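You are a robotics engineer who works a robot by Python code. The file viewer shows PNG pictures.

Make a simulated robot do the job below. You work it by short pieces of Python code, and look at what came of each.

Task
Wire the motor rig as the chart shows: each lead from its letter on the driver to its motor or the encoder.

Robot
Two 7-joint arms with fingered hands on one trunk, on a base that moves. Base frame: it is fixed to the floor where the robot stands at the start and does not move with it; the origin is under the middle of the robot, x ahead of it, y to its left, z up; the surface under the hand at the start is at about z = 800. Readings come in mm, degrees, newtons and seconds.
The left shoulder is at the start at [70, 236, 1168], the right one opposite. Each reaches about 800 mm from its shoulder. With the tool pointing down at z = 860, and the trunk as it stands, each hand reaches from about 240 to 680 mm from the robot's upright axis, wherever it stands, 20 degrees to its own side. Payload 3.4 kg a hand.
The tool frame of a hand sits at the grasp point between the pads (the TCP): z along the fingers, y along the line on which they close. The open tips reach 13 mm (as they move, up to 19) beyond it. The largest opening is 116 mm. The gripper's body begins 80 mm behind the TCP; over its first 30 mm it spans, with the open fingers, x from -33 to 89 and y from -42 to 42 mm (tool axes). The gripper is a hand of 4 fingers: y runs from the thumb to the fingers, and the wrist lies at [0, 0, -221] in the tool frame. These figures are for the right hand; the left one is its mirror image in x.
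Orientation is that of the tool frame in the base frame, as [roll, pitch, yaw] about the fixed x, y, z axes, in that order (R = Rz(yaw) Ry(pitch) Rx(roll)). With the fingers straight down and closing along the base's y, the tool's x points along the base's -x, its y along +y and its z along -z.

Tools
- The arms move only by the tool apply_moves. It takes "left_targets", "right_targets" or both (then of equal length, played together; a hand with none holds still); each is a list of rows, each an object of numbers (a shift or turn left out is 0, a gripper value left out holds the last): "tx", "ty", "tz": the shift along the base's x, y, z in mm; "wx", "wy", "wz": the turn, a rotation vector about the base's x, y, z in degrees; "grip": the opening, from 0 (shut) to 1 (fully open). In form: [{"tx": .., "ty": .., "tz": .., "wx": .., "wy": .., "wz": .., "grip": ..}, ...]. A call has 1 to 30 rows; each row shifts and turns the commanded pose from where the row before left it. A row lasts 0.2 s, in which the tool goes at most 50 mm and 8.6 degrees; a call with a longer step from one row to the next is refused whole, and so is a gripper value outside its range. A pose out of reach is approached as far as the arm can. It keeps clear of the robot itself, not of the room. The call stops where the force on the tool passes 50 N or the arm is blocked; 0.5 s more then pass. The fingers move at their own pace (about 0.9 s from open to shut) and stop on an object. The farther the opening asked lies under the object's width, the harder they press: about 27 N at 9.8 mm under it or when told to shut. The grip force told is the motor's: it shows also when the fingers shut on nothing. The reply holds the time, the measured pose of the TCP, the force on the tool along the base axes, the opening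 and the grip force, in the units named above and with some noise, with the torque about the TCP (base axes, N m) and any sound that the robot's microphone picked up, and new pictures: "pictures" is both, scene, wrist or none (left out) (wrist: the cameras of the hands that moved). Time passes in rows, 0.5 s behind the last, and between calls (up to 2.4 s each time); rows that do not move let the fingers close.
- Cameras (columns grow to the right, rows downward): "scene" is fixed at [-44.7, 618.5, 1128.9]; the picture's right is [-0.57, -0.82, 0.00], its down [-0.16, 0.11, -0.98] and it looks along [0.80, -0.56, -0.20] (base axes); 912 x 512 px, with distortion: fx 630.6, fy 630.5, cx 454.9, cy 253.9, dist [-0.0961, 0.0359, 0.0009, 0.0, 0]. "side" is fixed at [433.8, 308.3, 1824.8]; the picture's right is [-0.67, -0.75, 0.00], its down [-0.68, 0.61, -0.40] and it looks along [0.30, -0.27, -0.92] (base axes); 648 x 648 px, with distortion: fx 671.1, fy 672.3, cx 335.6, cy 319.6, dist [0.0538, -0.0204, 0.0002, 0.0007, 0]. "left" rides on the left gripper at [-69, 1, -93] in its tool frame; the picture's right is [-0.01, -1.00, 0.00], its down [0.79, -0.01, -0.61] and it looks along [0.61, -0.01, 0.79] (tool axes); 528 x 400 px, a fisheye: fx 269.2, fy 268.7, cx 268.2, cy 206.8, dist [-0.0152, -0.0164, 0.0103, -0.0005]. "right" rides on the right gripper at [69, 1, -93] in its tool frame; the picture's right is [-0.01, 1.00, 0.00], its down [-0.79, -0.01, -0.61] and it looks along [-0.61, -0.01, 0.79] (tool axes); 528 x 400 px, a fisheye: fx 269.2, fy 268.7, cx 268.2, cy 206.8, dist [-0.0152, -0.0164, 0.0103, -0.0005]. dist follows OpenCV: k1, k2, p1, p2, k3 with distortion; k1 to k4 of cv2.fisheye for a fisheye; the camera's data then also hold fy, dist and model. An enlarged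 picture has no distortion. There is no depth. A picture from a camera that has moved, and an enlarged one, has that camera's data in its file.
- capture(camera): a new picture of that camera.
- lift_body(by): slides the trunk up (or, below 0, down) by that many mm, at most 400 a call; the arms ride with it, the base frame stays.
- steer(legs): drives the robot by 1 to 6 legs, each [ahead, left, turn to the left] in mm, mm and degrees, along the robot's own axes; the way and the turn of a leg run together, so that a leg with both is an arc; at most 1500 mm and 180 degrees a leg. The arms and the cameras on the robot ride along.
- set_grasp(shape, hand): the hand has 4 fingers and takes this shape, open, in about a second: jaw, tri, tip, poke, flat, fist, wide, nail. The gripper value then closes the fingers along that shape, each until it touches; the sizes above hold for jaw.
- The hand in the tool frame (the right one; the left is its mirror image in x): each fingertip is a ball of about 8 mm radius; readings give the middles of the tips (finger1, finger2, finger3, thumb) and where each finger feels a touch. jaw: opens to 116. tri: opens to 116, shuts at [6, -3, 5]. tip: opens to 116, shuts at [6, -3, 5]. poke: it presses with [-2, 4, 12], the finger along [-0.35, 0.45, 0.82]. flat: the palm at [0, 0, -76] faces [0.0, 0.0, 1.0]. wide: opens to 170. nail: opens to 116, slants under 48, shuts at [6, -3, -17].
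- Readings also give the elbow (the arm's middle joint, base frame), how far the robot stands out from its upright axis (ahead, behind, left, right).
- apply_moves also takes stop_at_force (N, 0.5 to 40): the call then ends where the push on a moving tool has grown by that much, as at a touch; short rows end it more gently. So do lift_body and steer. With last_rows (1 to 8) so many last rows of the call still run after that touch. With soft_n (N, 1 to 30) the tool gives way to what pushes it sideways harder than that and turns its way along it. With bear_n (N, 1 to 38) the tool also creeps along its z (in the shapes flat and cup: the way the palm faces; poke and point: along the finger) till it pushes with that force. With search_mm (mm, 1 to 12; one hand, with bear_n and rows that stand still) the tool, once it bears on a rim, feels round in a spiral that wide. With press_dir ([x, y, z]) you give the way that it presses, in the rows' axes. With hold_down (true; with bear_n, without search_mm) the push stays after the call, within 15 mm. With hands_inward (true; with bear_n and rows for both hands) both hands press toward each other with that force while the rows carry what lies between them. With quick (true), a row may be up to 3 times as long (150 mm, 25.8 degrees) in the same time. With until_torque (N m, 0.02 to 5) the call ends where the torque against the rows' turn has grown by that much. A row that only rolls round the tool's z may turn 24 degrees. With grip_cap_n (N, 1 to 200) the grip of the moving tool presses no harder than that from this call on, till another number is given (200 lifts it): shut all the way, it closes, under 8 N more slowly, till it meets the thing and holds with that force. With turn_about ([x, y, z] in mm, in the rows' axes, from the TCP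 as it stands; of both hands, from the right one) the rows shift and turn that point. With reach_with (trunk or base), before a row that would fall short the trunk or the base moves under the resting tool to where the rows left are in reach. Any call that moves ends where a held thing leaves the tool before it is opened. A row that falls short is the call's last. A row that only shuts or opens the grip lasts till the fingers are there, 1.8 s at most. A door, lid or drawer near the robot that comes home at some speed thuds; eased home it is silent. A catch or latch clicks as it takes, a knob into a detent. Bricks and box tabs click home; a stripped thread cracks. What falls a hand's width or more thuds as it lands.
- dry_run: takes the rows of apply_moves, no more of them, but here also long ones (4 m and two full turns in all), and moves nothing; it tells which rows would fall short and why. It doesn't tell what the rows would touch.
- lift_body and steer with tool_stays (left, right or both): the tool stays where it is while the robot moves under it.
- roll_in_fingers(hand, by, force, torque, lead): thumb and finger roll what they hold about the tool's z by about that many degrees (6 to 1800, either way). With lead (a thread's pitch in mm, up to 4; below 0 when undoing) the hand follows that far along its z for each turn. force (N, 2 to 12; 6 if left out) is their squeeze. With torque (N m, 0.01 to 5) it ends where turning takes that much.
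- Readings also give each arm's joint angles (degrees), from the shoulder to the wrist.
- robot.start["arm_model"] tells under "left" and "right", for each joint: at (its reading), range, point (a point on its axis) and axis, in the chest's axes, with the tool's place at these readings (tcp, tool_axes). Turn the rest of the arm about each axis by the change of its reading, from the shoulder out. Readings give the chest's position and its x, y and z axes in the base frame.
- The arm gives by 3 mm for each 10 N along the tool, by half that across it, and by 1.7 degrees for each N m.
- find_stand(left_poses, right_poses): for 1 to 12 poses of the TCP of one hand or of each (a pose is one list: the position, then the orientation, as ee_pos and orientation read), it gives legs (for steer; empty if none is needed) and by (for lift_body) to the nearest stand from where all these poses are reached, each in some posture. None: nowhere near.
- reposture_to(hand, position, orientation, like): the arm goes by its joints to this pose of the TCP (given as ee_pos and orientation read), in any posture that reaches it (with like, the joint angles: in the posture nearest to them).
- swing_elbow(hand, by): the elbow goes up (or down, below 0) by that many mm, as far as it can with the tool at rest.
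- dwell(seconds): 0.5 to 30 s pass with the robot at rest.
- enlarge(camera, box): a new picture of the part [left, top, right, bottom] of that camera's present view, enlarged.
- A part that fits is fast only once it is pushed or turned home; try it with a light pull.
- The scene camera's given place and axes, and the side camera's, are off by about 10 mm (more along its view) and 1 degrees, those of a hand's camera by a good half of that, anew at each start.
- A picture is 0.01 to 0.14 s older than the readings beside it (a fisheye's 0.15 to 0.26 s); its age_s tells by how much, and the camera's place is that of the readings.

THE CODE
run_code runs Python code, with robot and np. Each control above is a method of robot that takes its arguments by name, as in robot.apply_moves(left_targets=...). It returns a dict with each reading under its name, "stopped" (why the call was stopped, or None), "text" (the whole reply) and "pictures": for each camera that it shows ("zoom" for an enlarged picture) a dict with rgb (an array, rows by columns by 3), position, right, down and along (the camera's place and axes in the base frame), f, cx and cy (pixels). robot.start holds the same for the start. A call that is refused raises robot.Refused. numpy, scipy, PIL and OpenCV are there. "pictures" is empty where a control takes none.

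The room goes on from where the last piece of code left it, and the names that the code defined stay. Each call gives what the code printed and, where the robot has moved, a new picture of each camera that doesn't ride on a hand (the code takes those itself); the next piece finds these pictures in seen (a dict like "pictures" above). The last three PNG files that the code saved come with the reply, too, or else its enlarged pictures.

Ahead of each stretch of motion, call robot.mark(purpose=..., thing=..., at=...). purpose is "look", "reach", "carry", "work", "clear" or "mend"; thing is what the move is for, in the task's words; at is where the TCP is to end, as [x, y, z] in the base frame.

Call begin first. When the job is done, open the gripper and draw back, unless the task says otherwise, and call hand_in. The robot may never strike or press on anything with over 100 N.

Request:
begin()

```text
The code runs in /workdir/runs/start0.
clock: 0.0
left_ee_pos: [371.2, 176.9, 1141.3]
left_orientation: [-180.0, 0.0, 179.9]
left_force: [0.5, -0.3, -0.5]
left_moment: [-0.01, 0.01, 0.05]
left_width: 115.9
left_grip_force: 0.1
left_shape: jaw
left_fingertips: [[-18.6, 65.9, 5.0], [19.1, 66.3, 4.0], [18.8, -66.5, 4.8], [-19.7, -66.2, 4.9]]
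left_joint angles: [106.3, 50.1, -70.7, 114.6, -65.7, 113.4, -18.5]
left_elbow: [255.3, 424.7, 1231.1]
right_ee_pos: [541.5, -175.7, 1160.7]
right_orientation: [-179.9, -0.1, 180.0]
right_force: [-0.6, 0.6, -0.2]
right_moment: [0.02, 0.01, -0.01]
right_width: 115.9
right_grip_force: 0.1
right_shape: jaw
right_fingertips: [[19.0, 65.2, 4.9], [-19.8, 65.9, 4.9], [-18.9, -65.4, 5.3], [18.9, -66.6, 4.8]]
right_joint angles: [111.4, 27.3, -84.2, 64.8, -78.8, 111.8, 130.6]
right_elbow: [306.7, -336.4, 1262.5]
trunk travel left (down, up): [-675.0, 265.0]
robot x, y, heading: [-0.3, -5.1, -0.2]
stands out: [592.0, 263.0, 498.0, 404.0]
chest position: [2.3, 0.7, 1168.2]
chest axes: [[1.0, 0.0, -0.003], [0.0, 1.0, -0.0002], [0.003, 0.0002, 1.0]]
at 0 s; pictures: scene, side
```

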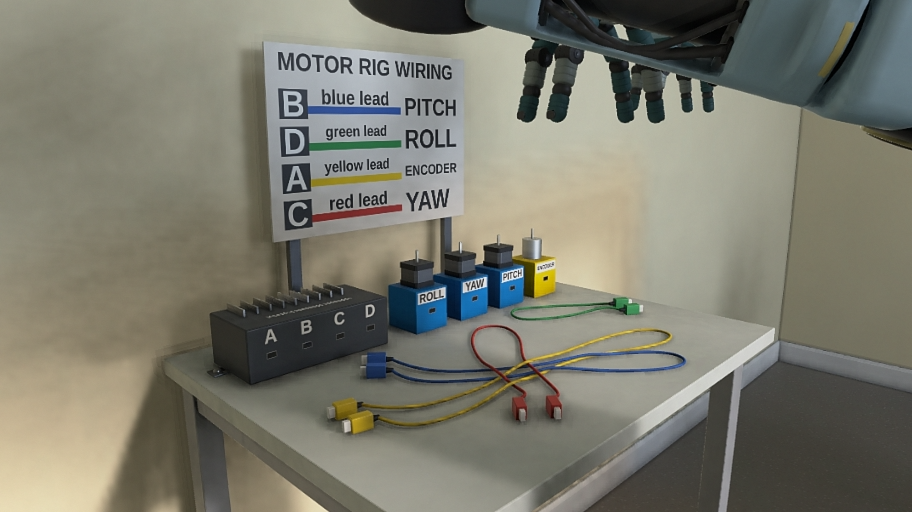

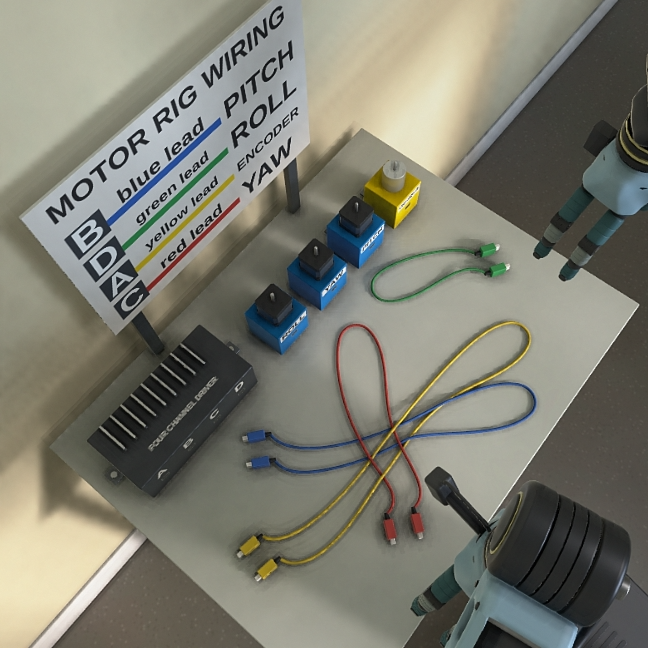

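```python
import numpy as np, cv2
from PIL import Image
print(robot.start.keys())
for k,v in robot.start.items():
    if k not in('pictures','text'): print(k,v)
for c,p in robot.start['pictures'].items():
    print(c,{k:(v if k!='rgb' else v.shape) for k,v in p.items()})
def save(p,name):
    Image.fromarray(p['rgb'] if isinstance(p,dict) else p).save(name)
Z={}
def zoom(cam,box,name):
    r=robot.enlarge(camera=cam,box=box); p=r['pictures']['zoom']; Z[name]=p; save(p,name+'.png'); return p
p=zoom('scene',[200,270,400,400],'z1')
print({k:(v if k!='rgb' else v.shape) for k,v in p.items()})
zoom('scene',[380,220,570,345],'z2');
zoom('scene',[310,335,430,445],'z3');
```

```text
dict_keys(['stopped', 'text', 'clock', 'left_ee_pos', 'left_orientation', 'left_force', 'left_moment', 'left_width', 'left_grip_force', 'left_shape', 'left_fingertips', 'left_joint angles', 'left_elbow', 'right_ee_pos', 'right_orientation', 'right_force', 'right_moment', 'right_width', 'right_grip_force', 'right_shape', 'right_fingertips', 'right_joint angles', 'right_elbow', 'trunk travel left (down, up)', 'robot x, y, heading', 'stands out', 'chest position', 'chest axes', 'pictures', 'arm_model'])
stopped None
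clock 0.0
left_ee_pos [371.2, 176.9, 1141.3]
left_orientation [-180.0, 0.0, 179.9]
left_force [0.5, -0.3, -0.5]
left_moment [-0.01, 0.01, 0.05]
left_width 115.9
left_grip_force 0.1
left_shape jaw
left_fingertips [[-18.6, 65.9, 5.0], [19.1, 66.3, 4.0], [18.8, -66.5, 4.8], [-19.7, -66.2, 4.9]]
left_joint angles [106.3, 50.1, -70.7, 114.6, -65.7, 113.4, -18.5]
left_elbow [255.3, 424.7, 1231.1]
right_ee_pos [541.5, -175.7, 1160.7]
right_orientation [-179.9, -0.1, 180.0]
right_force [-0.6, 0.6, -0.2]
right_moment [0.02, 0.01, -0.01]
right_width 115.9
right_grip_force 0.1
right_shape jaw
right_fingertips [[19.0, 65.2, 4.9], [-19.8, 65.9, 4.9], [-18.9, -65.4, 5.3], [18.9, -66.6, 4.8]]
right_joint angles [111.4, 27.3, -84.2, 64.8, -78.8, 111.8, 130.6]
right_elbow [306.7, -336.4, 1262.5]
trunk travel left (down, up) [-675.0, 265.0]
robot x, y, heading [-0.3, -5.1, -0.2]
stands out [592.0, 263.0, 498.0, 404.0]
chest position [2.3, 0.7, 1168.2]
chest axes [[1.0, 0.0, -0.003], [0.0, 1.0, -0.0002], [0.003, 0.0002, 1.0]]
arm_model {'left': {'at': [106.26, 50.08, -70.69, 114.56, -65.68, 113.4, -18.51], 'range': [[-66.0, 170.0], [-23.0, 147.0], [-147.0, 147.0], [2.0, 144.0], [-164.0, 164.0], [-115.0, 115.0], [-172.0, 172.0]], 'point': [[66.5, 168.9, 0.3], [66.5, 235.8, 0.3], [117.1, 298.7, 15.3], [252.1, 428.2, 65.0], [303.5, 356.5, 114.7], [363.5, 177.0, 197.1], [363.8, 177.0, 142.1]], 'axis': [[0.0, -1.0, -0.0002], [-0.2829, -0.0002, 0.9592], [-0.6156, -0.7669, -0.1817], [0.5102, -0.212, -0.8335], [-0.2905, 0.8697, -0.399], [0.9478, 0.3189, 0.0049], [-0.0053, 0.0004, 1.0]], 'slides': [False, False, False, False, False, False, False], 'tcp': [364.7, 176.9, -24.3], 'tool_axes': [[-1.0, -0.0014, -0.0053], [-0.0014, 1.0, -0.0004], [0.0053, -0.0004, -1.0]]}, 'right': {'at': [111.38, 27.33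, -84.21, 64.8, -78.75, 111.85, 130.62], 'range': [[-66.0, 170.0], [-23.0, 147.0], [-147.0, 147.0], [2.0, 144.0], [-164.0, 164.0], [-115.0, 115.0], [-172.0, 172.0]], 'point': [[66.5, -169.5, 0.2], [66.5, -236.4, 0.2], [134.3, -274.0, 27.0], [303.7, -336.6, 97.0], [388.6, -300.6, 138.7], [533.6, -175.9, 216.3], [533.9, -175.9, 161.3]], 'axis': [[0.0, -1.0, -0.0002], [0.3673, 0.0002, -0.9301], [0.8263, -0.4591, 0.3262], [-0.4085, -0.0898, 0.9083], [0.7026, 0.6042, 0.3758], [-0.6511, 0.759, -0.0031], [0.0049, 0.0002, -1.0]], 'slides': [False, False, False, False, False, False, False], 'tcp': [534.7, -175.9, -5.1], 'tool_axes': [[-1.0, -0.0001, -0.0049], [-0.0001, 1.0, 0.0002], [0.0049, 0.0002, -1.0]]}}
scene {'position': array([ -44.7,  618.5, 1128.9]), 'right': array([-0.5729, -0.8197,  0.    ]), 'down': array([-0.1614,  0.1128, -0.9804]), 'along': array([ 0.8036, -0.5616, -0.1969]), 'f': 630.6, 'cx': 454.9, 'cy': 253.9, 'fy': 630.5, 'dist': array([-0.0961,  0.0359,  0.0009,  0.    ,  0.    ]), 'model': 'radial', 'age_s': 0.065, 'rgb': (512, 912, 3)}
right {'position': array([ 473.4, -174.4, 1252.8]), 'right': array([ 9.7e-03,  1.0e+00, -1.0e-04]), 'down': array([ 0.7941, -0.0077,  0.6077]), 'along': array([ 0.6077, -0.0059, -0.7942]), 'f': 269.2, 'cx': 268.2, 'cy': 206.8, 'fy': 268.7, 'dist': array([-0.0152, -0.0164,  0.0103, -0.0005]), 'model': 'fisheye', 'age_s': 0.179, 'rgb': (400, 528, 3)}
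left {'position': array([ 442. ,  179.3, 1233.8]), 'right': array([ 1.030e-02, -9.999e-01,  7.000e-04]), 'down': array([-0.7943, -0.0078,  0.6074]), 'along': array([-0.6074, -0.0067, -0.7943]), 'f': 269.2, 'cx': 268.2, 'cy': 206.8, 'fy': 268.7, 'dist': array([-0.0152, -0.0164,  0.0103, -0.0005]), 'model': 'fisheye', 'age_s': 0.202, 'rgb': (400, 528, 3)}
side {'position': array([ 433.8,  308.3, 1824.8]), 'right': array([-0.6669, -0.7452,  0.    ]), 'down': array([-0.6831,  0.6113, -0.3996]), 'along': array([ 0.2978, -0.2665, -0.9167]), 'f': 671.1, 'cx': 335.6, 'cy': 319.6, 'fy': 672.3, 'dist': array([ 0.0538, -0.0204,  0.0002,  0.0007,  0.    ]), 'model': 'radial', 'age_s': 0.102, 'rgb': (648, 648, 3)}
{'position': array([ -44.7,  618.5, 1128.9]), 'right': array([-0.5729, -0.8197,  0.    ]), 'down': array([-0.1614,  0.1128, -0.9804]), 'along': array([ 0.8036, -0.5616, -0.1969]), 'f': 2441.2, 'cx': 1065.6, 'cy': -62.6, 'age_s': 0.065, 'rgb': (514, 912, 3)}
at 0 s; pictures: z1.png, z2.png, z3.png
```

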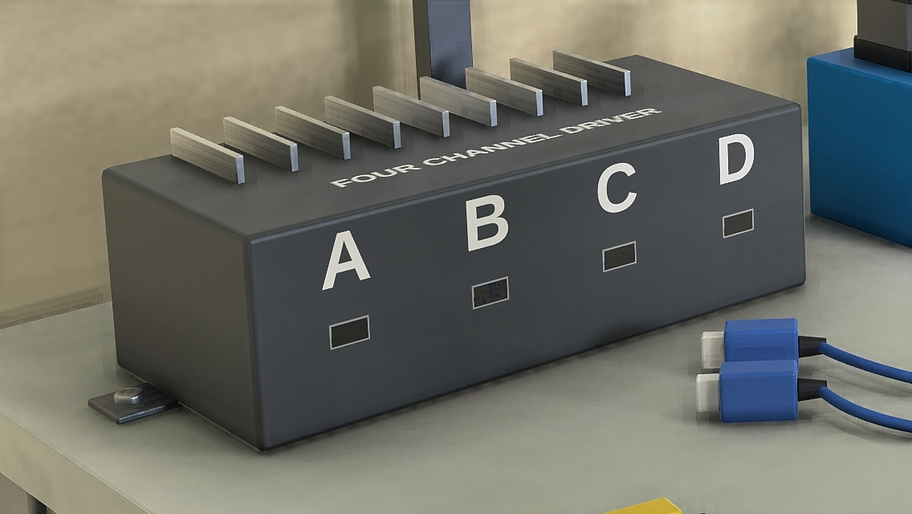

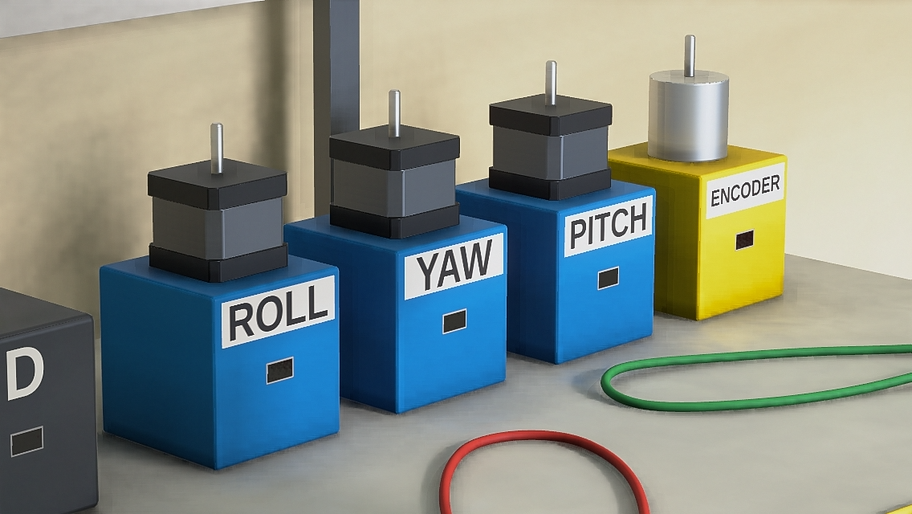

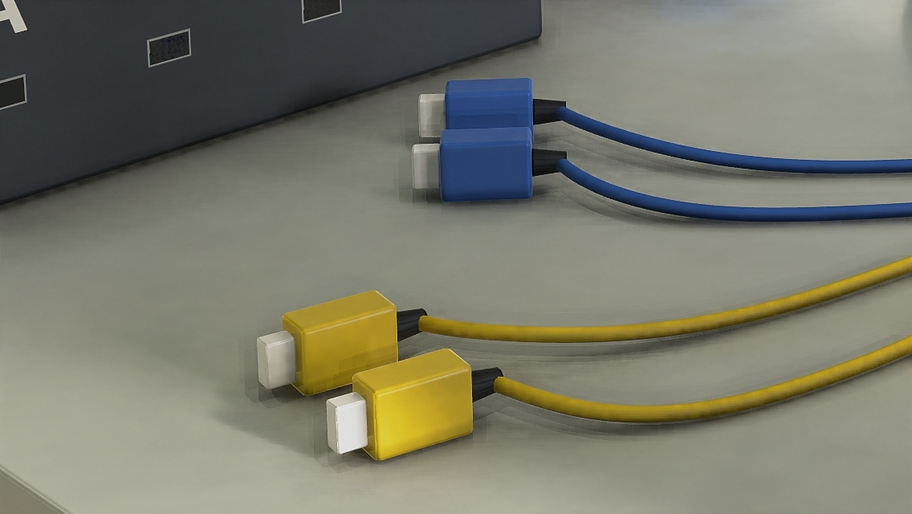

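```python
zoom('scene',[495,380,580,430],'z4');
zoom('scene',[590,285,660,325],'z5');
zoom('scene',[315,390,395,440],'z6');
```

```text
at 0 s; pictures: z4.png, z5.png, z6.png
```

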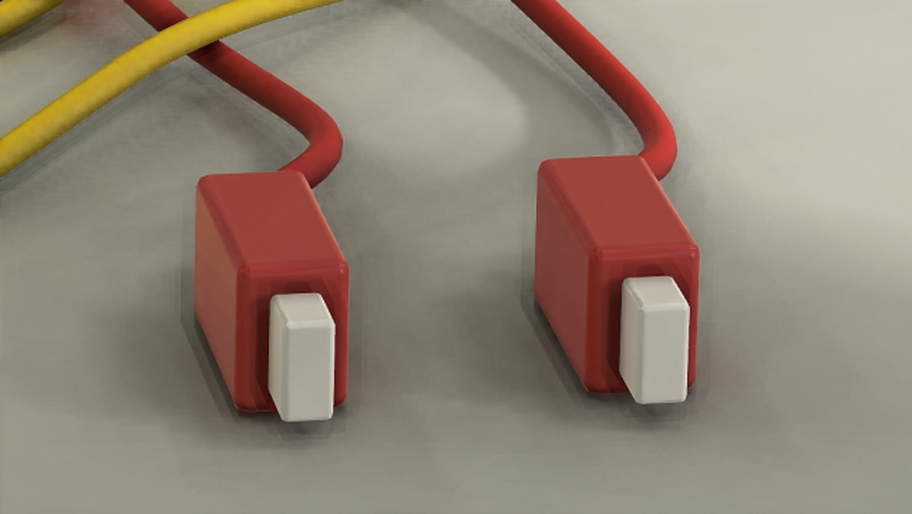

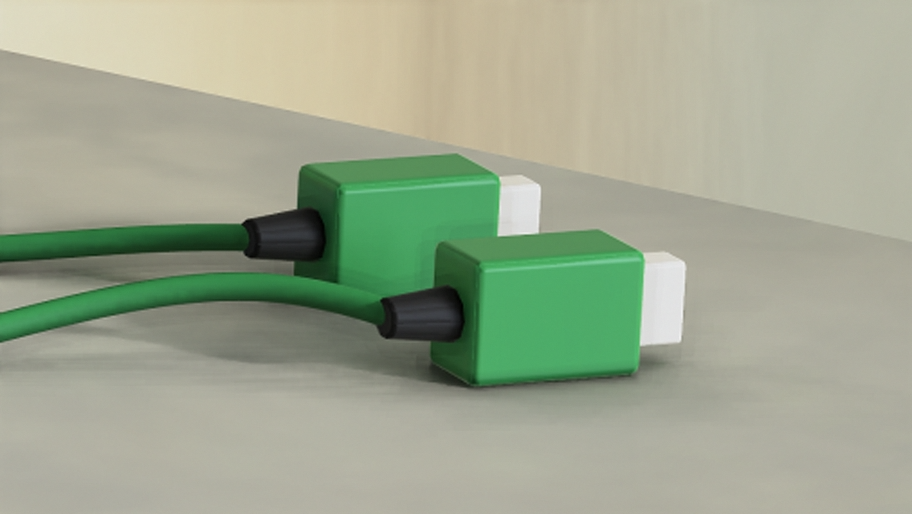

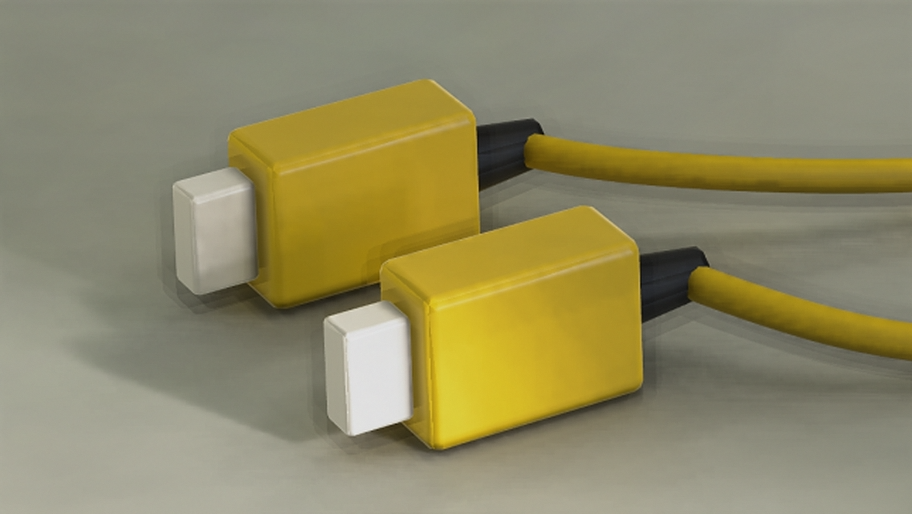

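```python
zoom('side',[220,500,320,600],'s1');
zoom('side',[355,465,455,565],'s2');
zoom('side',[220,400,320,500],'s3');
```

```text
at 0 s; pictures: s1.png, s2.png, s3.png
```

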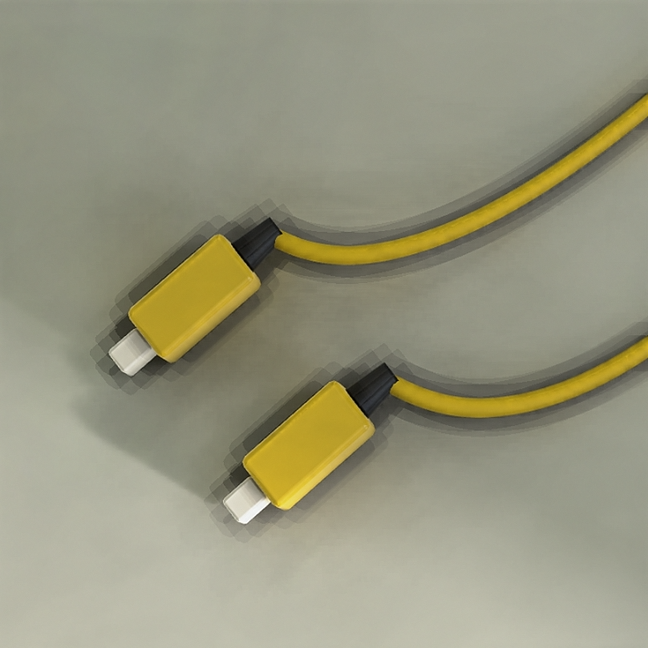

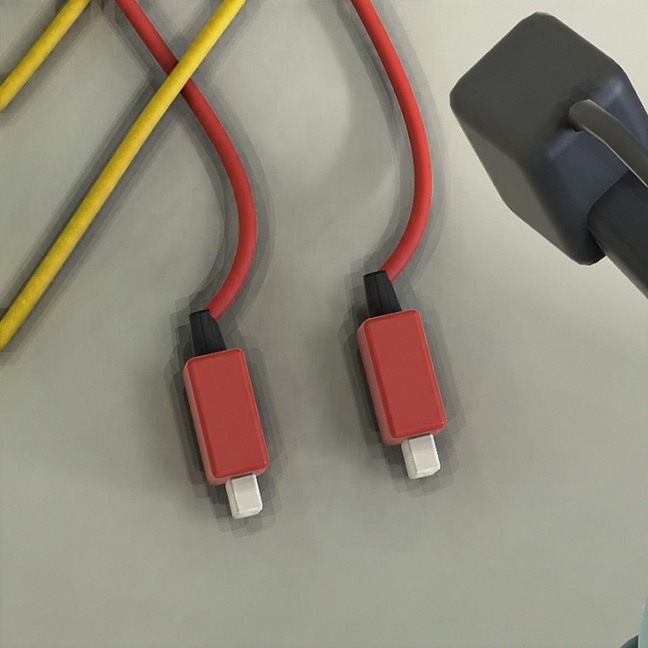

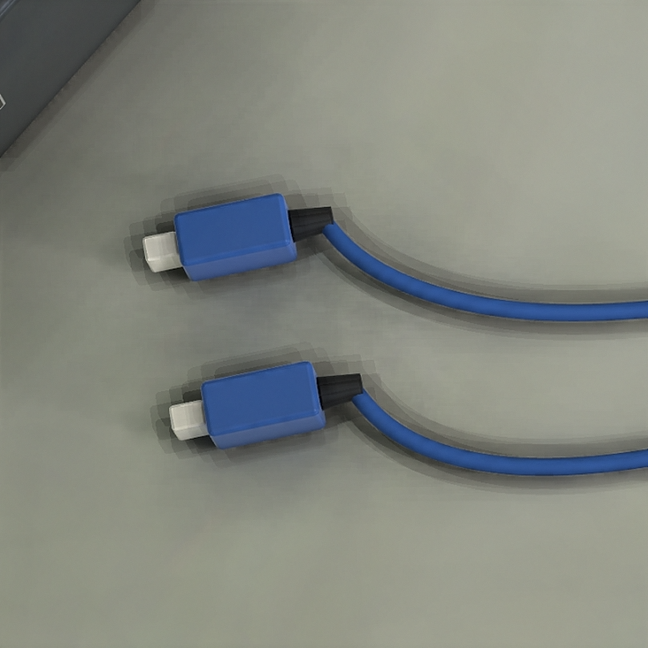

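```python
zoom('side',[440,215,540,315],'s4');
zoom('side',[330,380,450,500],'s5');
zoom('side',[230,150,440,360],'s6');
```

```text
at 0 s; pictures: s4.png, s5.png, s6.png
```

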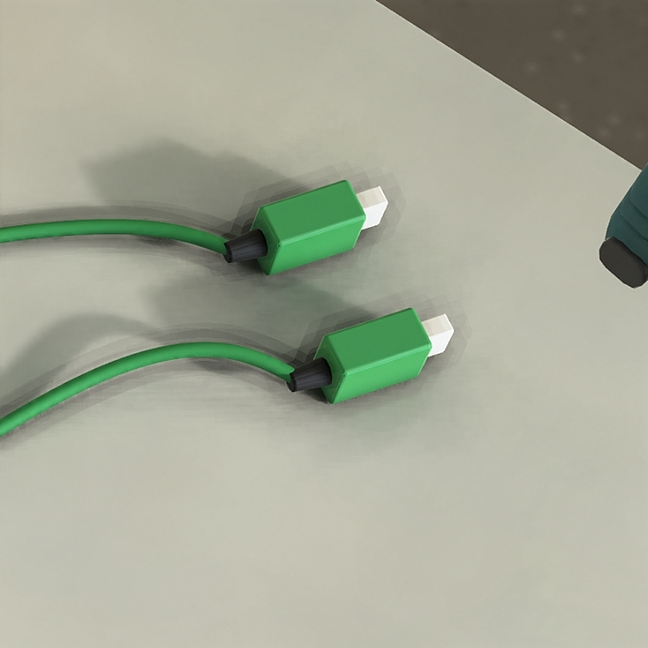

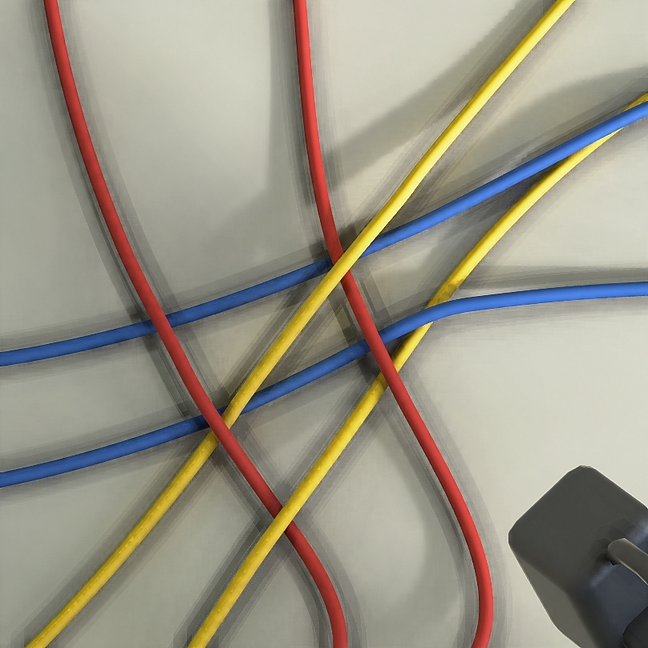

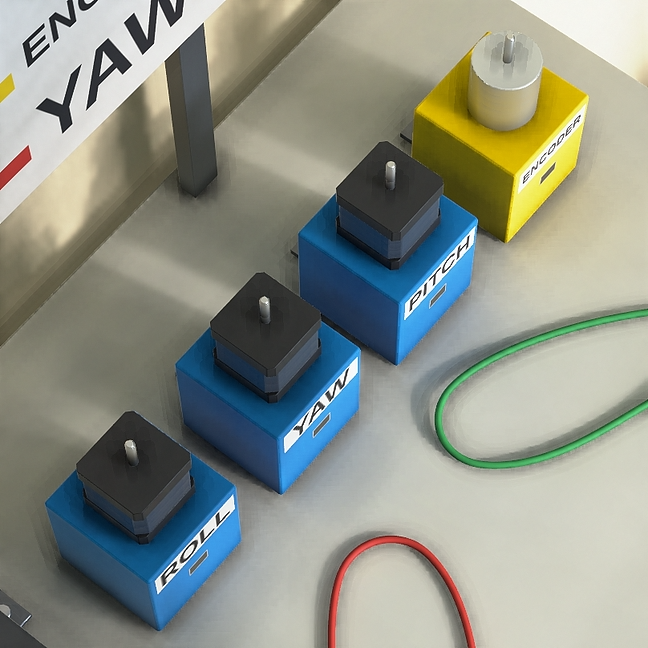

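```python
zoom('scene',[255,325,325,370],'z7');
r=robot.capture(camera='left'); save(r['pictures']['left'],'l0.png')
r=robot.capture(camera='right'); save(r['pictures']['right'],'r0.png')
```

```text
at 0 s; pictures: z7.png, l0.png, r0.png
```

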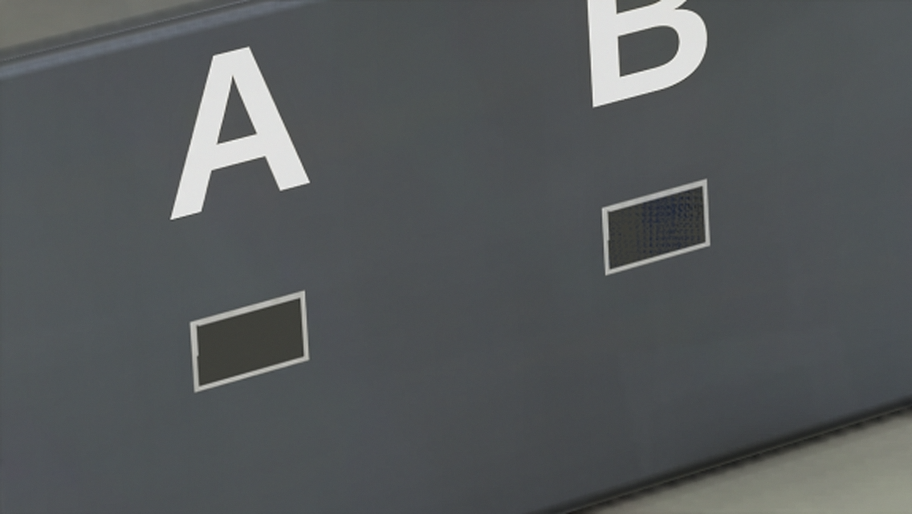

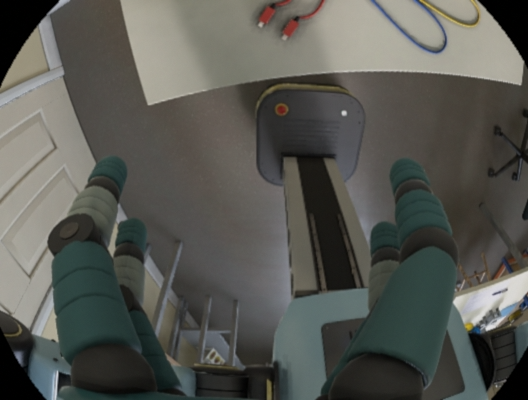

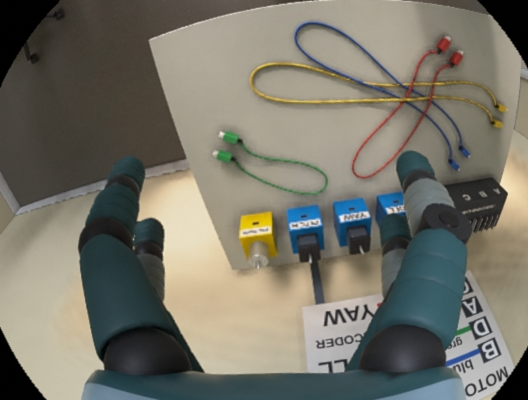

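```python
from scipy.spatial.transform import Rotation as Rot
from scipy.optimize import least_squares
def Rc(p): 
    M=np.array([p['right'],p['down'],p['along']]); u,s,vt=np.linalg.svd(M); return u@vt
def ray(p,uv):
    uv=np.array(uv,float)
    K=np.array([[p['f'],0,p['cx']],[0,p.get('fy',p['f']),p['cy']],[0,0,1]])
    if p.get('model')=='fisheye':
        n=cv2.fisheye.undistortPoints(uv.reshape(1,1,2),K,np.array(p['dist']).reshape(4,1)).ravel()
    elif p.get('model')=='radial':
        n=cv2.undistortPoints(uv.reshape(1,1,2),K,np.array(p['dist'])).ravel()
    else: n=(uv-[p['cx'],p['cy']])/p['f']
    d=Rc(p).T@np.array([n[0],n[1],1]); return np.array(p['position'],float),d/np.linalg.norm(d)
def onz(p,uv,z):
    o,d=ray(p,uv); return o+d*(z-o[2])/d[2]
def tri(obs):
    A=np.zeros((3,3));b=np.zeros(3)
    rs=[ray(p,uv) for p,uv in obs]
    for o,d in rs:
        M=np.eye(3)-np.outer(d,d);A+=M;b+=M@o
    X=np.linalg.solve(A,b)
    return X,[np.linalg.norm(np.cross(X-o,d)) for o,d in rs]
np.set_printoptions(precision=1,suppress=True)
print(tri([(Z['z2'],(280,370)),(Z['s6'],(199,562))]))
print(tri([(Z['z2'],(455,321)),(Z['s6'],(322,425))]))
print(tri([(Z['z2'],(608,277)),(Z['s6'],(437,296))]))
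print(tri([(Z['z2'],(744,240)),(Z['s6'],(547,173))]))
print(tri([(Z['z2'],(218,469)),(Z['s6'],(160,629))]))
print(tri([(Z['z2'],(697,320)),(Z['s6'],(508,241))]))
zoom('right',[225,190,385,280],'r1');
zoom('right',[200,110,300,185],'r2');
zoom('side',[130,350,270,500],'s7');
```

```text
(array([781.4,  85.5, 838.5]), [np.float64(0.43193130235920607), np.float64(0.43193130235926785)])
(array([797.6, -13.4, 839.4]), [np.float64(0.8052627878804832), np.float64(0.8052627878805274)])
(array([ 813.9, -111.3,  840.7]), [np.float64(1.0704881102786026), np.float64(1.0704881102784676)])
(array([ 830.7, -210.4,  840.8]), [np.float64(1.6561399378770962), np.float64(1.6561399378770074)])
(array([777.7, 117.4, 804.7]), [np.float64(0.012930929164330144), np.float64(0.01293092916441865)])
(array([ 826.8, -179.1,  807.3]), [np.float64(2.3941632846949266), np.float64(2.394163284694748)])
at 0 s; pictures: r1.png, r2.png, s7.png
```

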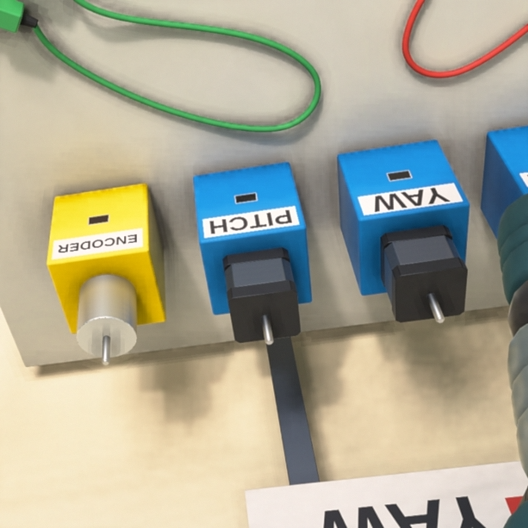

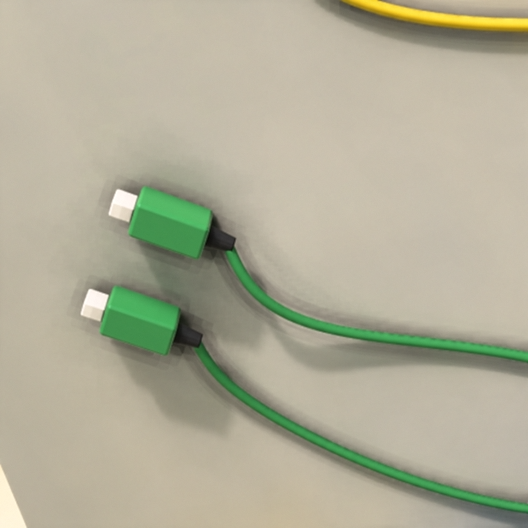

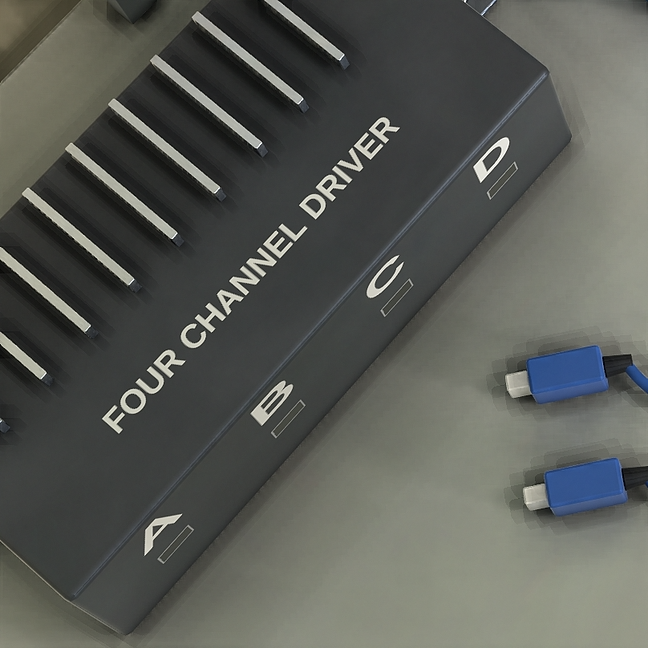

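```python
for n,a,b in [('A',(350,331),(176,544)),('B',(490,292),(288,419)),('C',(619,256),(397,298)),('D',(738,222),(502,180))]:
    print(n,tri([(Z['z1'],a),(Z['s7'],b)]))
print('drv corners',tri([(Z['z1'],(265,451)),(Z['s7'],(129,635))]),tri([(Z['z1'],(805,284)),(Z['s7'],(572,138))]),tri([(Z['z1'],(249,238)),(Z['s7'],(72,597))]),tri([(Z['z1'],(801,103)),(Z['s7'],(548,72))]))
SP=robot.start['pictures']
print('table', tri([(SP['scene'],(775,328)),(SP['side'],(639,304)),(SP['right'],(150,40))]), tri([(SP['scene'],(163,357)),(SP['side'],(50,446))]), onz(SP['side'],(362,128),805), onz(SP['side'],(404,646),805), onz(SP['left'],(148,105),805))
print('legs', onz(SP['scene'],(735,368),775), onz(SP['scene'],(200,415),760))
# yellow plug top corners
for nm,a,b in [('Y1 fl',(230,133),(128,314)),('Y1 fr',(272,168),(165,355)),('Y1 rr',(475,113),(257,277)),('Y1 rl',(425,78),(221,234)),
               ('Y2 fl',(382,265),(243,460)),('Y2 fr',(427,303),(280,503)),('Y2 rr',(637,243),(372,424)),('Y2 rl',(590,205),(335,380))]:
    print(nm,tri([(Z['z6'],a),(Z['s1'],b)]))
for nm,a,b in [('R1 fl',(238,265),(211,479)),('R1 fr',(347,262),(269,467)),('R1 rr',(303,171),(243,349)),('R1 rl',(198,175),(187,359)),
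               ('R2 fl',(592,250),(390,438)),('R2 fr',(698,246),(447,427)),('R2 rr',(641,155),(417,309)),('R2 rl',(540,160),(363,320))]:
    print(nm,tri([(Z['z4'],a),(Z['s2'],b)]))
print('green',tri([(Z['z5'],(479,264)),(Z['s4'],(344,371))]),tri([(Z['z5'],(643,252)),(Z['s4'],(431,341))]),tri([(Z['z5'],(474,386)),(Z['s4'],(331,403))]))
print('chart',tri([(SP['scene'],(273,242)),(SP['side'],(117,335))]),tri([(SP['scene'],(464,215)),(SP['side'],(310,141))]),tri([(SP['scene'],(263,41)),(SP['side'],(20,216))]))
print('shaft',tri([(Z['z2'],(217,124)),(Z['s6'],(130,444))]), 'motor top', tri([(Z['z2'],(220,190)),(Z['s6'],(146,510))]),'box top',tri([(Z['z2'],(214,298)),(Z['s6'],(152,578))]))
```

```text
A (array([734.8, 369.2, 836.4]), [np.float64(0.6519972669180222), np.float64(0.6519972669180983)])
B (array([743.6, 315.9, 836.8]), [np.float64(0.48158320337272026), np.float64(0.48158320337264243)])
C (array([752.3, 262.3, 837.2]), [np.float64(0.28782565124009385), np.float64(0.28782565124016696)])
D (array([761.2, 208.6, 837.9]), [np.float64(0.17992784157000372), np.float64(0.1799278415698718)])
drv corners (array([730.6, 401.5, 802.7]), [np.float64(0.8425577079852158), np.float64(0.8425577079852551)]) (array([767.8, 176.3, 804.5]), [np.float64(0.06236190359749274), np.float64(0.06236190359757875)]) (array([731.2, 401.5, 876.4]), [np.float64(0.6113483760309203), np.float64(0.6113483760308152)]) (array([767.4, 176.8, 878.7]), [np.float64(0.1706495683388572), np.float64(0.17064956833862097)])
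table (array([ 455.8, -376. ,  806.8]), [np.float64(3.85658923197725), np.float64(6.036104418183573), np.float64(9.823277857716647)]) (array([900.2, 476.7, 803. ]), [np.float64(2.052311572334598), np.float64(2.0523115723345025)]) [1024.9 -287.3  805. ] [344.6 264.  805. ] [333.  384.7 805. ]
legs [ 436.7 -236.2  775. ] [769.  460.3 760. ]
Y1 fl (array([587.6, 350.7, 819.4]), [np.float64(1.7071280761181964), np.float64(1.7071280761180885)])
Y1 fr (array([575.8, 350.4, 819.5]), [np.float64(1.265208403209577), np.float64(1.2652084032096422)])
Y1 rr (array([575. , 325.3, 819.9]), [np.float64(1.131467027951134), np.float64(1.1314670279511718)])
Y1 rl (array([587.3, 325.6, 819.7]), [np.float64(1.0428868892062153), np.float64(1.0428868892061227)])
Y2 fl (array([547.5, 350.9, 819. ]), [np.float64(1.8305060647707156), np.float64(1.8305060647706695)])
Y2 fr (array([535.6, 350.8, 819.3]), [np.float64(1.4394858876978955), np.float64(1.4394858876979177)])
Y2 rr (array([534.7, 325.8, 819.8]), [np.float64(1.393938135031481), np.float64(1.3939381350315867)])
Y2 rl (array([546.8, 325.7, 819.5]), [np.float64(1.7382373377961278), np.float64(1.7382373377959974)])
R1 fl (array([456.4, 186.5, 821.9]), [np.float64(1.8741702369372566), np.float64(1.8741702369372228)])
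R1 fr (array([450. , 175.6, 821.8]), [np.float64(1.5072267980652971), np.float64(1.507226798065389)])
R1 rr (array([472.1, 162.5, 821.2]), [np.float64(1.2902468399619615), np.float64(1.2902468399618516)])
R1 rl (array([478.7, 173.1, 821. ]), [np.float64(1.4999447997577742), np.float64(1.4999447997577995)])
R2 fl (array([436.4, 151.3, 821.9]), [np.float64(1.7344721878786171), np.float64(1.7344721878786193)])
R2 fr (array([429.9, 140.6, 822. ]), [np.float64(1.336480691590739), np.float64(1.3364806915907133)])
R2 rr (array([452.4, 127.7, 821.5]), [np.float64(1.2914647565594086), np.float64(1.2914647565594208)])
R2 rl (array([458.6, 138.2, 821.2]), [np.float64(1.4990984559745533), np.float64(1.4990984559745868)])
green (array([ 648.4, -235. ,  824.4]), [np.float64(1.1956027004183851), np.float64(1.19560270041859)]) (array([ 639.4, -258.2,  824.5]), [np.float64(1.1792519262756644), np.float64(1.1792519262758112)]) (array([ 648. , -235. ,  807.1]), [np.float64(1.237206482141073), np.float64(1.2372064821412674)])
chart (array([902.9, 299.7, 955. ]), [np.float64(1.8627224376466105), np.float64(1.8627224376465812)]) (array([ 974.7, -118.6,  956.1]), [np.float64(1.8773580496975408), np.float64(1.8773580496976112)]) (array([ 905.9,  300.5, 1258. ]), [np.float64(0.7869757603067015), np.float64(0.7869757603068067)])
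shaft (array([816.5,  91.8, 932.7]), [np.float64(0.4045889483195475), np.float64(0.4045889483196116)]) motor top (array([793.7, 104. , 911.5]), [np.float64(1.067862607893232), np.float64(1.0678626078933056)]) box top (array([778.4, 116.7, 873.3]), [np.float64(0.9879341444212827), np.float64(0.9879341444213011)])
at 0 s; pictures: none, as the robot has not moved
```

```python
pl=robot.capture(camera='left')['pictures']['left']
def ony(p,uv,y):
    o,d=ray(p,uv); return o+d*(y-o[1])/d[1]
zoom('left',[230,60,430,210],'l1')
zoom('left',[260,230,470,400],'l2')
for uv in [(312,87),(310,157),(332,290)]: print(uv,ony(pl,uv,-3))
zoom('scene',[100,300,912,512],'z8')
```

```text
(312, 87) [218.8  -3.  130.8]
(310, 157) [-64.9  -3.  221.9]
(332, 290) [-164.8   -3.   816.1]
at 0 s; pictures: l1.png, l2.png, z8.png
```

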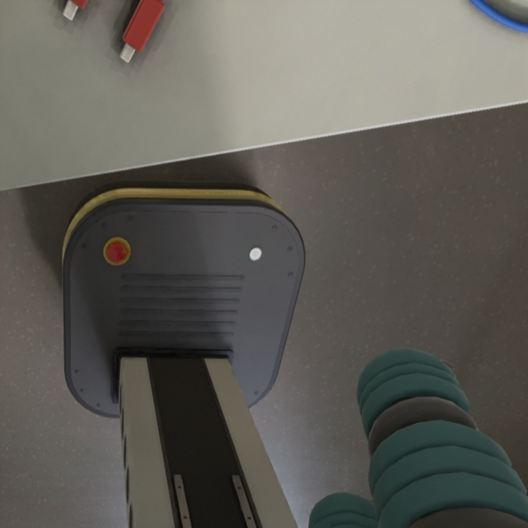

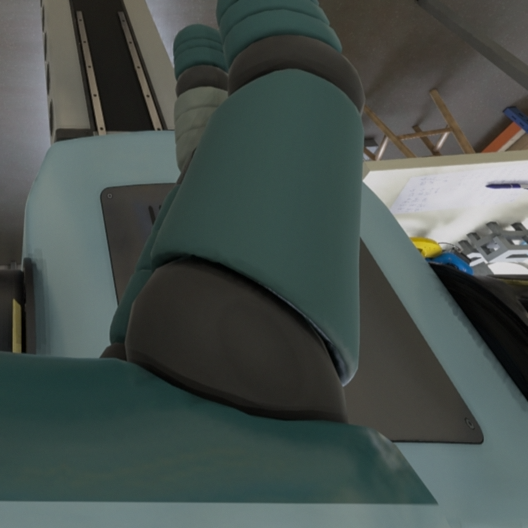

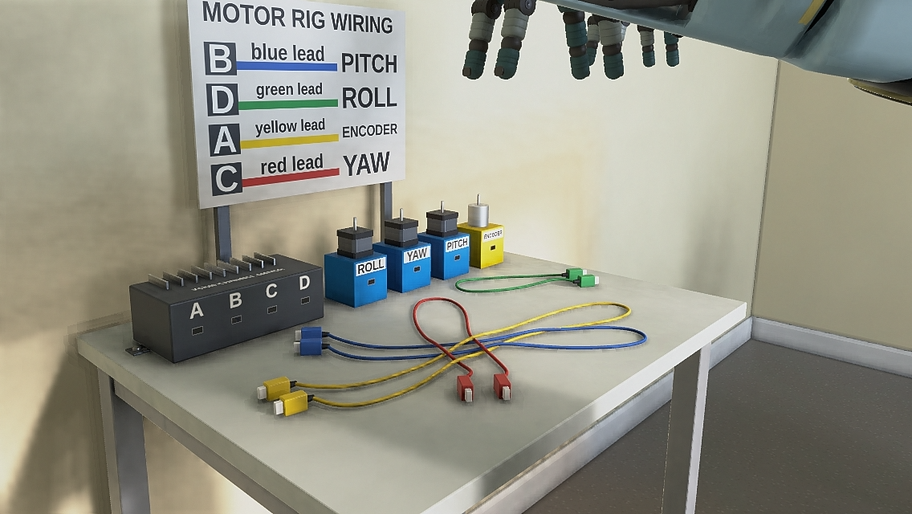

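```python
AM=robot.start['arm_model']
def fk(hand,q):
    m=AM[hand]; T=np.eye(4); pts=[]
    for i in range(7):
        a=np.array(m['axis'][i]);a/=np.linalg.norm(a); p=np.array(m['point'][i])
        pts.append(T[:3,:3]@p+T[:3,3])
        R=Rot.from_rotvec(a*np.radians(q[i]-m['at'][i])).as_matrix()
        Ti=np.eye(4);Ti[:3,:3]=R;Ti[:3,3]=p-R@p; T=T@Ti
    R0=np.array(m['tool_axes']).T; u,s,vt=np.linalg.svd(R0);R0=u@vt
    return T[:3,:3]@np.array(m['tcp'])+T[:3,3], T[:3,:3]@R0, np.array(pts)
def Rz(a): return Rot.from_euler('z',a,degrees=True).as_matrix()
def Ry(a): return Rot.from_euler('y',a,degrees=True).as_matrix()
def Rx(a): return Rot.from_euler('x',a,degrees=True).as_matrix()
def ik(hand,p,R,q0,w=0.02):
    rg=np.array(AM[hand]['range']); q0=np.clip(q0,rg[:,0]+.01,rg[:,1]-.01)
    def f(q):
        pp,RR,_=fk(hand,q)
        return np.r_[pp-p,Rot.from_matrix(RR@R.T).as_rotvec()*300,w*(q-q0)]
    s=least_squares(f,q0,bounds=(rg[:,0],rg[:,1]))
    return s.x,np.linalg.norm(s.fun[:6])
TH=9.4; nD=Rz(TH)@[1,0,0]; nS=Rz(TH)@[0,1,0]
def ds(p): return np.array([np.dot(p,nD),np.dot(p,nS),p[2]])
def toolR(hand,head,tilt=0,camfront=False):
    # head: direction the plug points; tilt: fingers lean forward by that much
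    R0=np.diag([-1.,1,-1])
    if (hand=='left')!=camfront: R0=Rz(180)@R0
    return Rz(head)@Ry(-tilt)@R0
PL={}
def mk(a,b,z,p):
    f=onz(p,a,z);r=onz(p,b,z);c=(f+r)/2
    return c,np.degrees(np.arctan2(*(f-r)[[1,0]])),np.linalg.norm(f-r)
for n,p,a,b,z in [('Y1','s1',(146,335),(239,255),820.5),('Y2','s1',(261,481),(354,402),820.5),('R1','s2',(240,473),(215,353),822),('R2','s2',(418,432),(390,314),822),
  ('B1','s3',(180,239),(289,218),822),('B2','s3',(206,408),(316,387),822),('G1','s4',(357,196),(269,225),825),('G2','s4',(423,324),(337,354),825)]:
    PL[n]=mk(a,b,z,Z[p]); print(n,PL[n],ds(PL[n][0]),round(PL[n][1]-TH,1))
SK={'A':(734.8,369.2,836.4),'B':(743.6,315.9,836.8),'C':(752.3,262.3,837.2),'D':(761.2,208.6,837.9),'ROLL':(781.4,85.5,838.5),'YAW':(797.6,-13.4,839.4),'PITCH':(813.9,-111.3,840.7),'ENC':(830.7,-210.4,840.8)}
for k,v in SK.items(): print(k,ds(np.array(v)))
# top-down map
def topmap(p,z=807,name='top.png',sc=1.1):
    dd,ss=np.meshgrid(np.arange(900,340,-1/sc),np.arange(380,-480,-1/sc),indexing='ij')
    P=dd[...,None]*nD+ss[...,None]*nS+np.array([0,0,z])
    uv=proj(p,P.reshape(-1,3)).reshape(dd.shape+(2,)).astype(np.float32)
    im=cv2.remap(p['rgb'],uv[...,0],uv[...,1],cv2.INTER_CUBIC)
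    for d in range(400,900,100):
        cv2.putText(im,str(d),(0,int((900-d)*sc)),0,0.4,(255,0,255),1)
    for s in range(-400,400,100):
        cv2.putText(im,str(s),(int((380-s)*sc),im.shape[0]-5),0,0.4,(255,0,255),1)
    save(im,name)
def proj(p,P):
    P=np.atleast_2d(np.array(P,float)); X=(P-p['position'])@Rc(p).T
    x=X[:,0]/X[:,2];y=X[:,1]/X[:,2]
    if p.get('model')=='fisheye':
        r=np.hypot(X[:,0],X[:,1]);t=np.arctan2(r,X[:,2]);k=p['dist'];td=t*(1+k[0]*t**2+k[1]*t**4+k[2]*t**6+k[3]*t**8)
        x=X[:,0]/r*td;y=X[:,1]/r*td
    elif p.get('model')=='radial':
        k1,k2,p1,p2,k3=p['dist'];r2=x*x+y*y;g=1+k1*r2+k2*r2**2+k3*r2**3
        x,y=x*g+2*p1*x*y+p2*(r2+2*x*x),y*g+p1*(r2+2*y*y)+2*p2*x*y
    return np.c_[x*p['f']+p['cx'],y*p.get('fy',p['f'])+p['cy']]
topmap(SP['side'])
```

```text
Y1 (array([581.9, 339.2, 820.5]), np.float64(88.70155972384444), np.float64(25.651384371612348)) [629.5 239.6 820.5] 79.3
Y2 (array([541.8, 339.6, 820.5]), np.float64(87.71257561820273), np.float64(25.20953648820556)) [590.  246.6 820.5] 78.3
R1 (array([465.3, 175.6, 822. ]), np.float64(148.6253381979388), np.float64(25.905487633527198)) [487.8  97.3 822. ] 139.2
R2 (array([445.4, 140.6, 822. ]), np.float64(149.34912850472222), np.float64(25.715981592927115)) [462.4  66.  822. ] 139.9
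B1 (array([697.8, 233.3, 822. ]), np.float64(59.33966891389714), np.float64(25.7124870363921)) [726.6 116.2 822. ] 49.9
B2 (array([663.1, 253.7, 822. ]), np.float64(59.0660347957136), np.float64(25.54049310710494)) [695.7 141.9 822. ] 49.7
G1 (array([ 685.2, -264.4,  825. ]), np.float64(-111.79261468216488), np.float64(25.366059055985794)) [ 632.8 -372.8  825. ] -121.2
G2 (array([ 647.6, -249.4,  825. ]), np.float64(-111.04873188328423), np.float64(24.672462607158423)) [ 598.2 -351.9  825. ] -120.4
A [785.2 244.2 836.4]
B [785.2 190.2 836.8]
C [785.  135.9 837.2]
D [785.   81.5 837.9]
ROLL [784.9 -43.3 838.5]
YAW [ 784.7 -143.5  839.4]
PITCH [ 784.8 -242.7  840.7]
ENC [ 785.2 -343.2  840.8]
at 0 s; pictures: top.png
```

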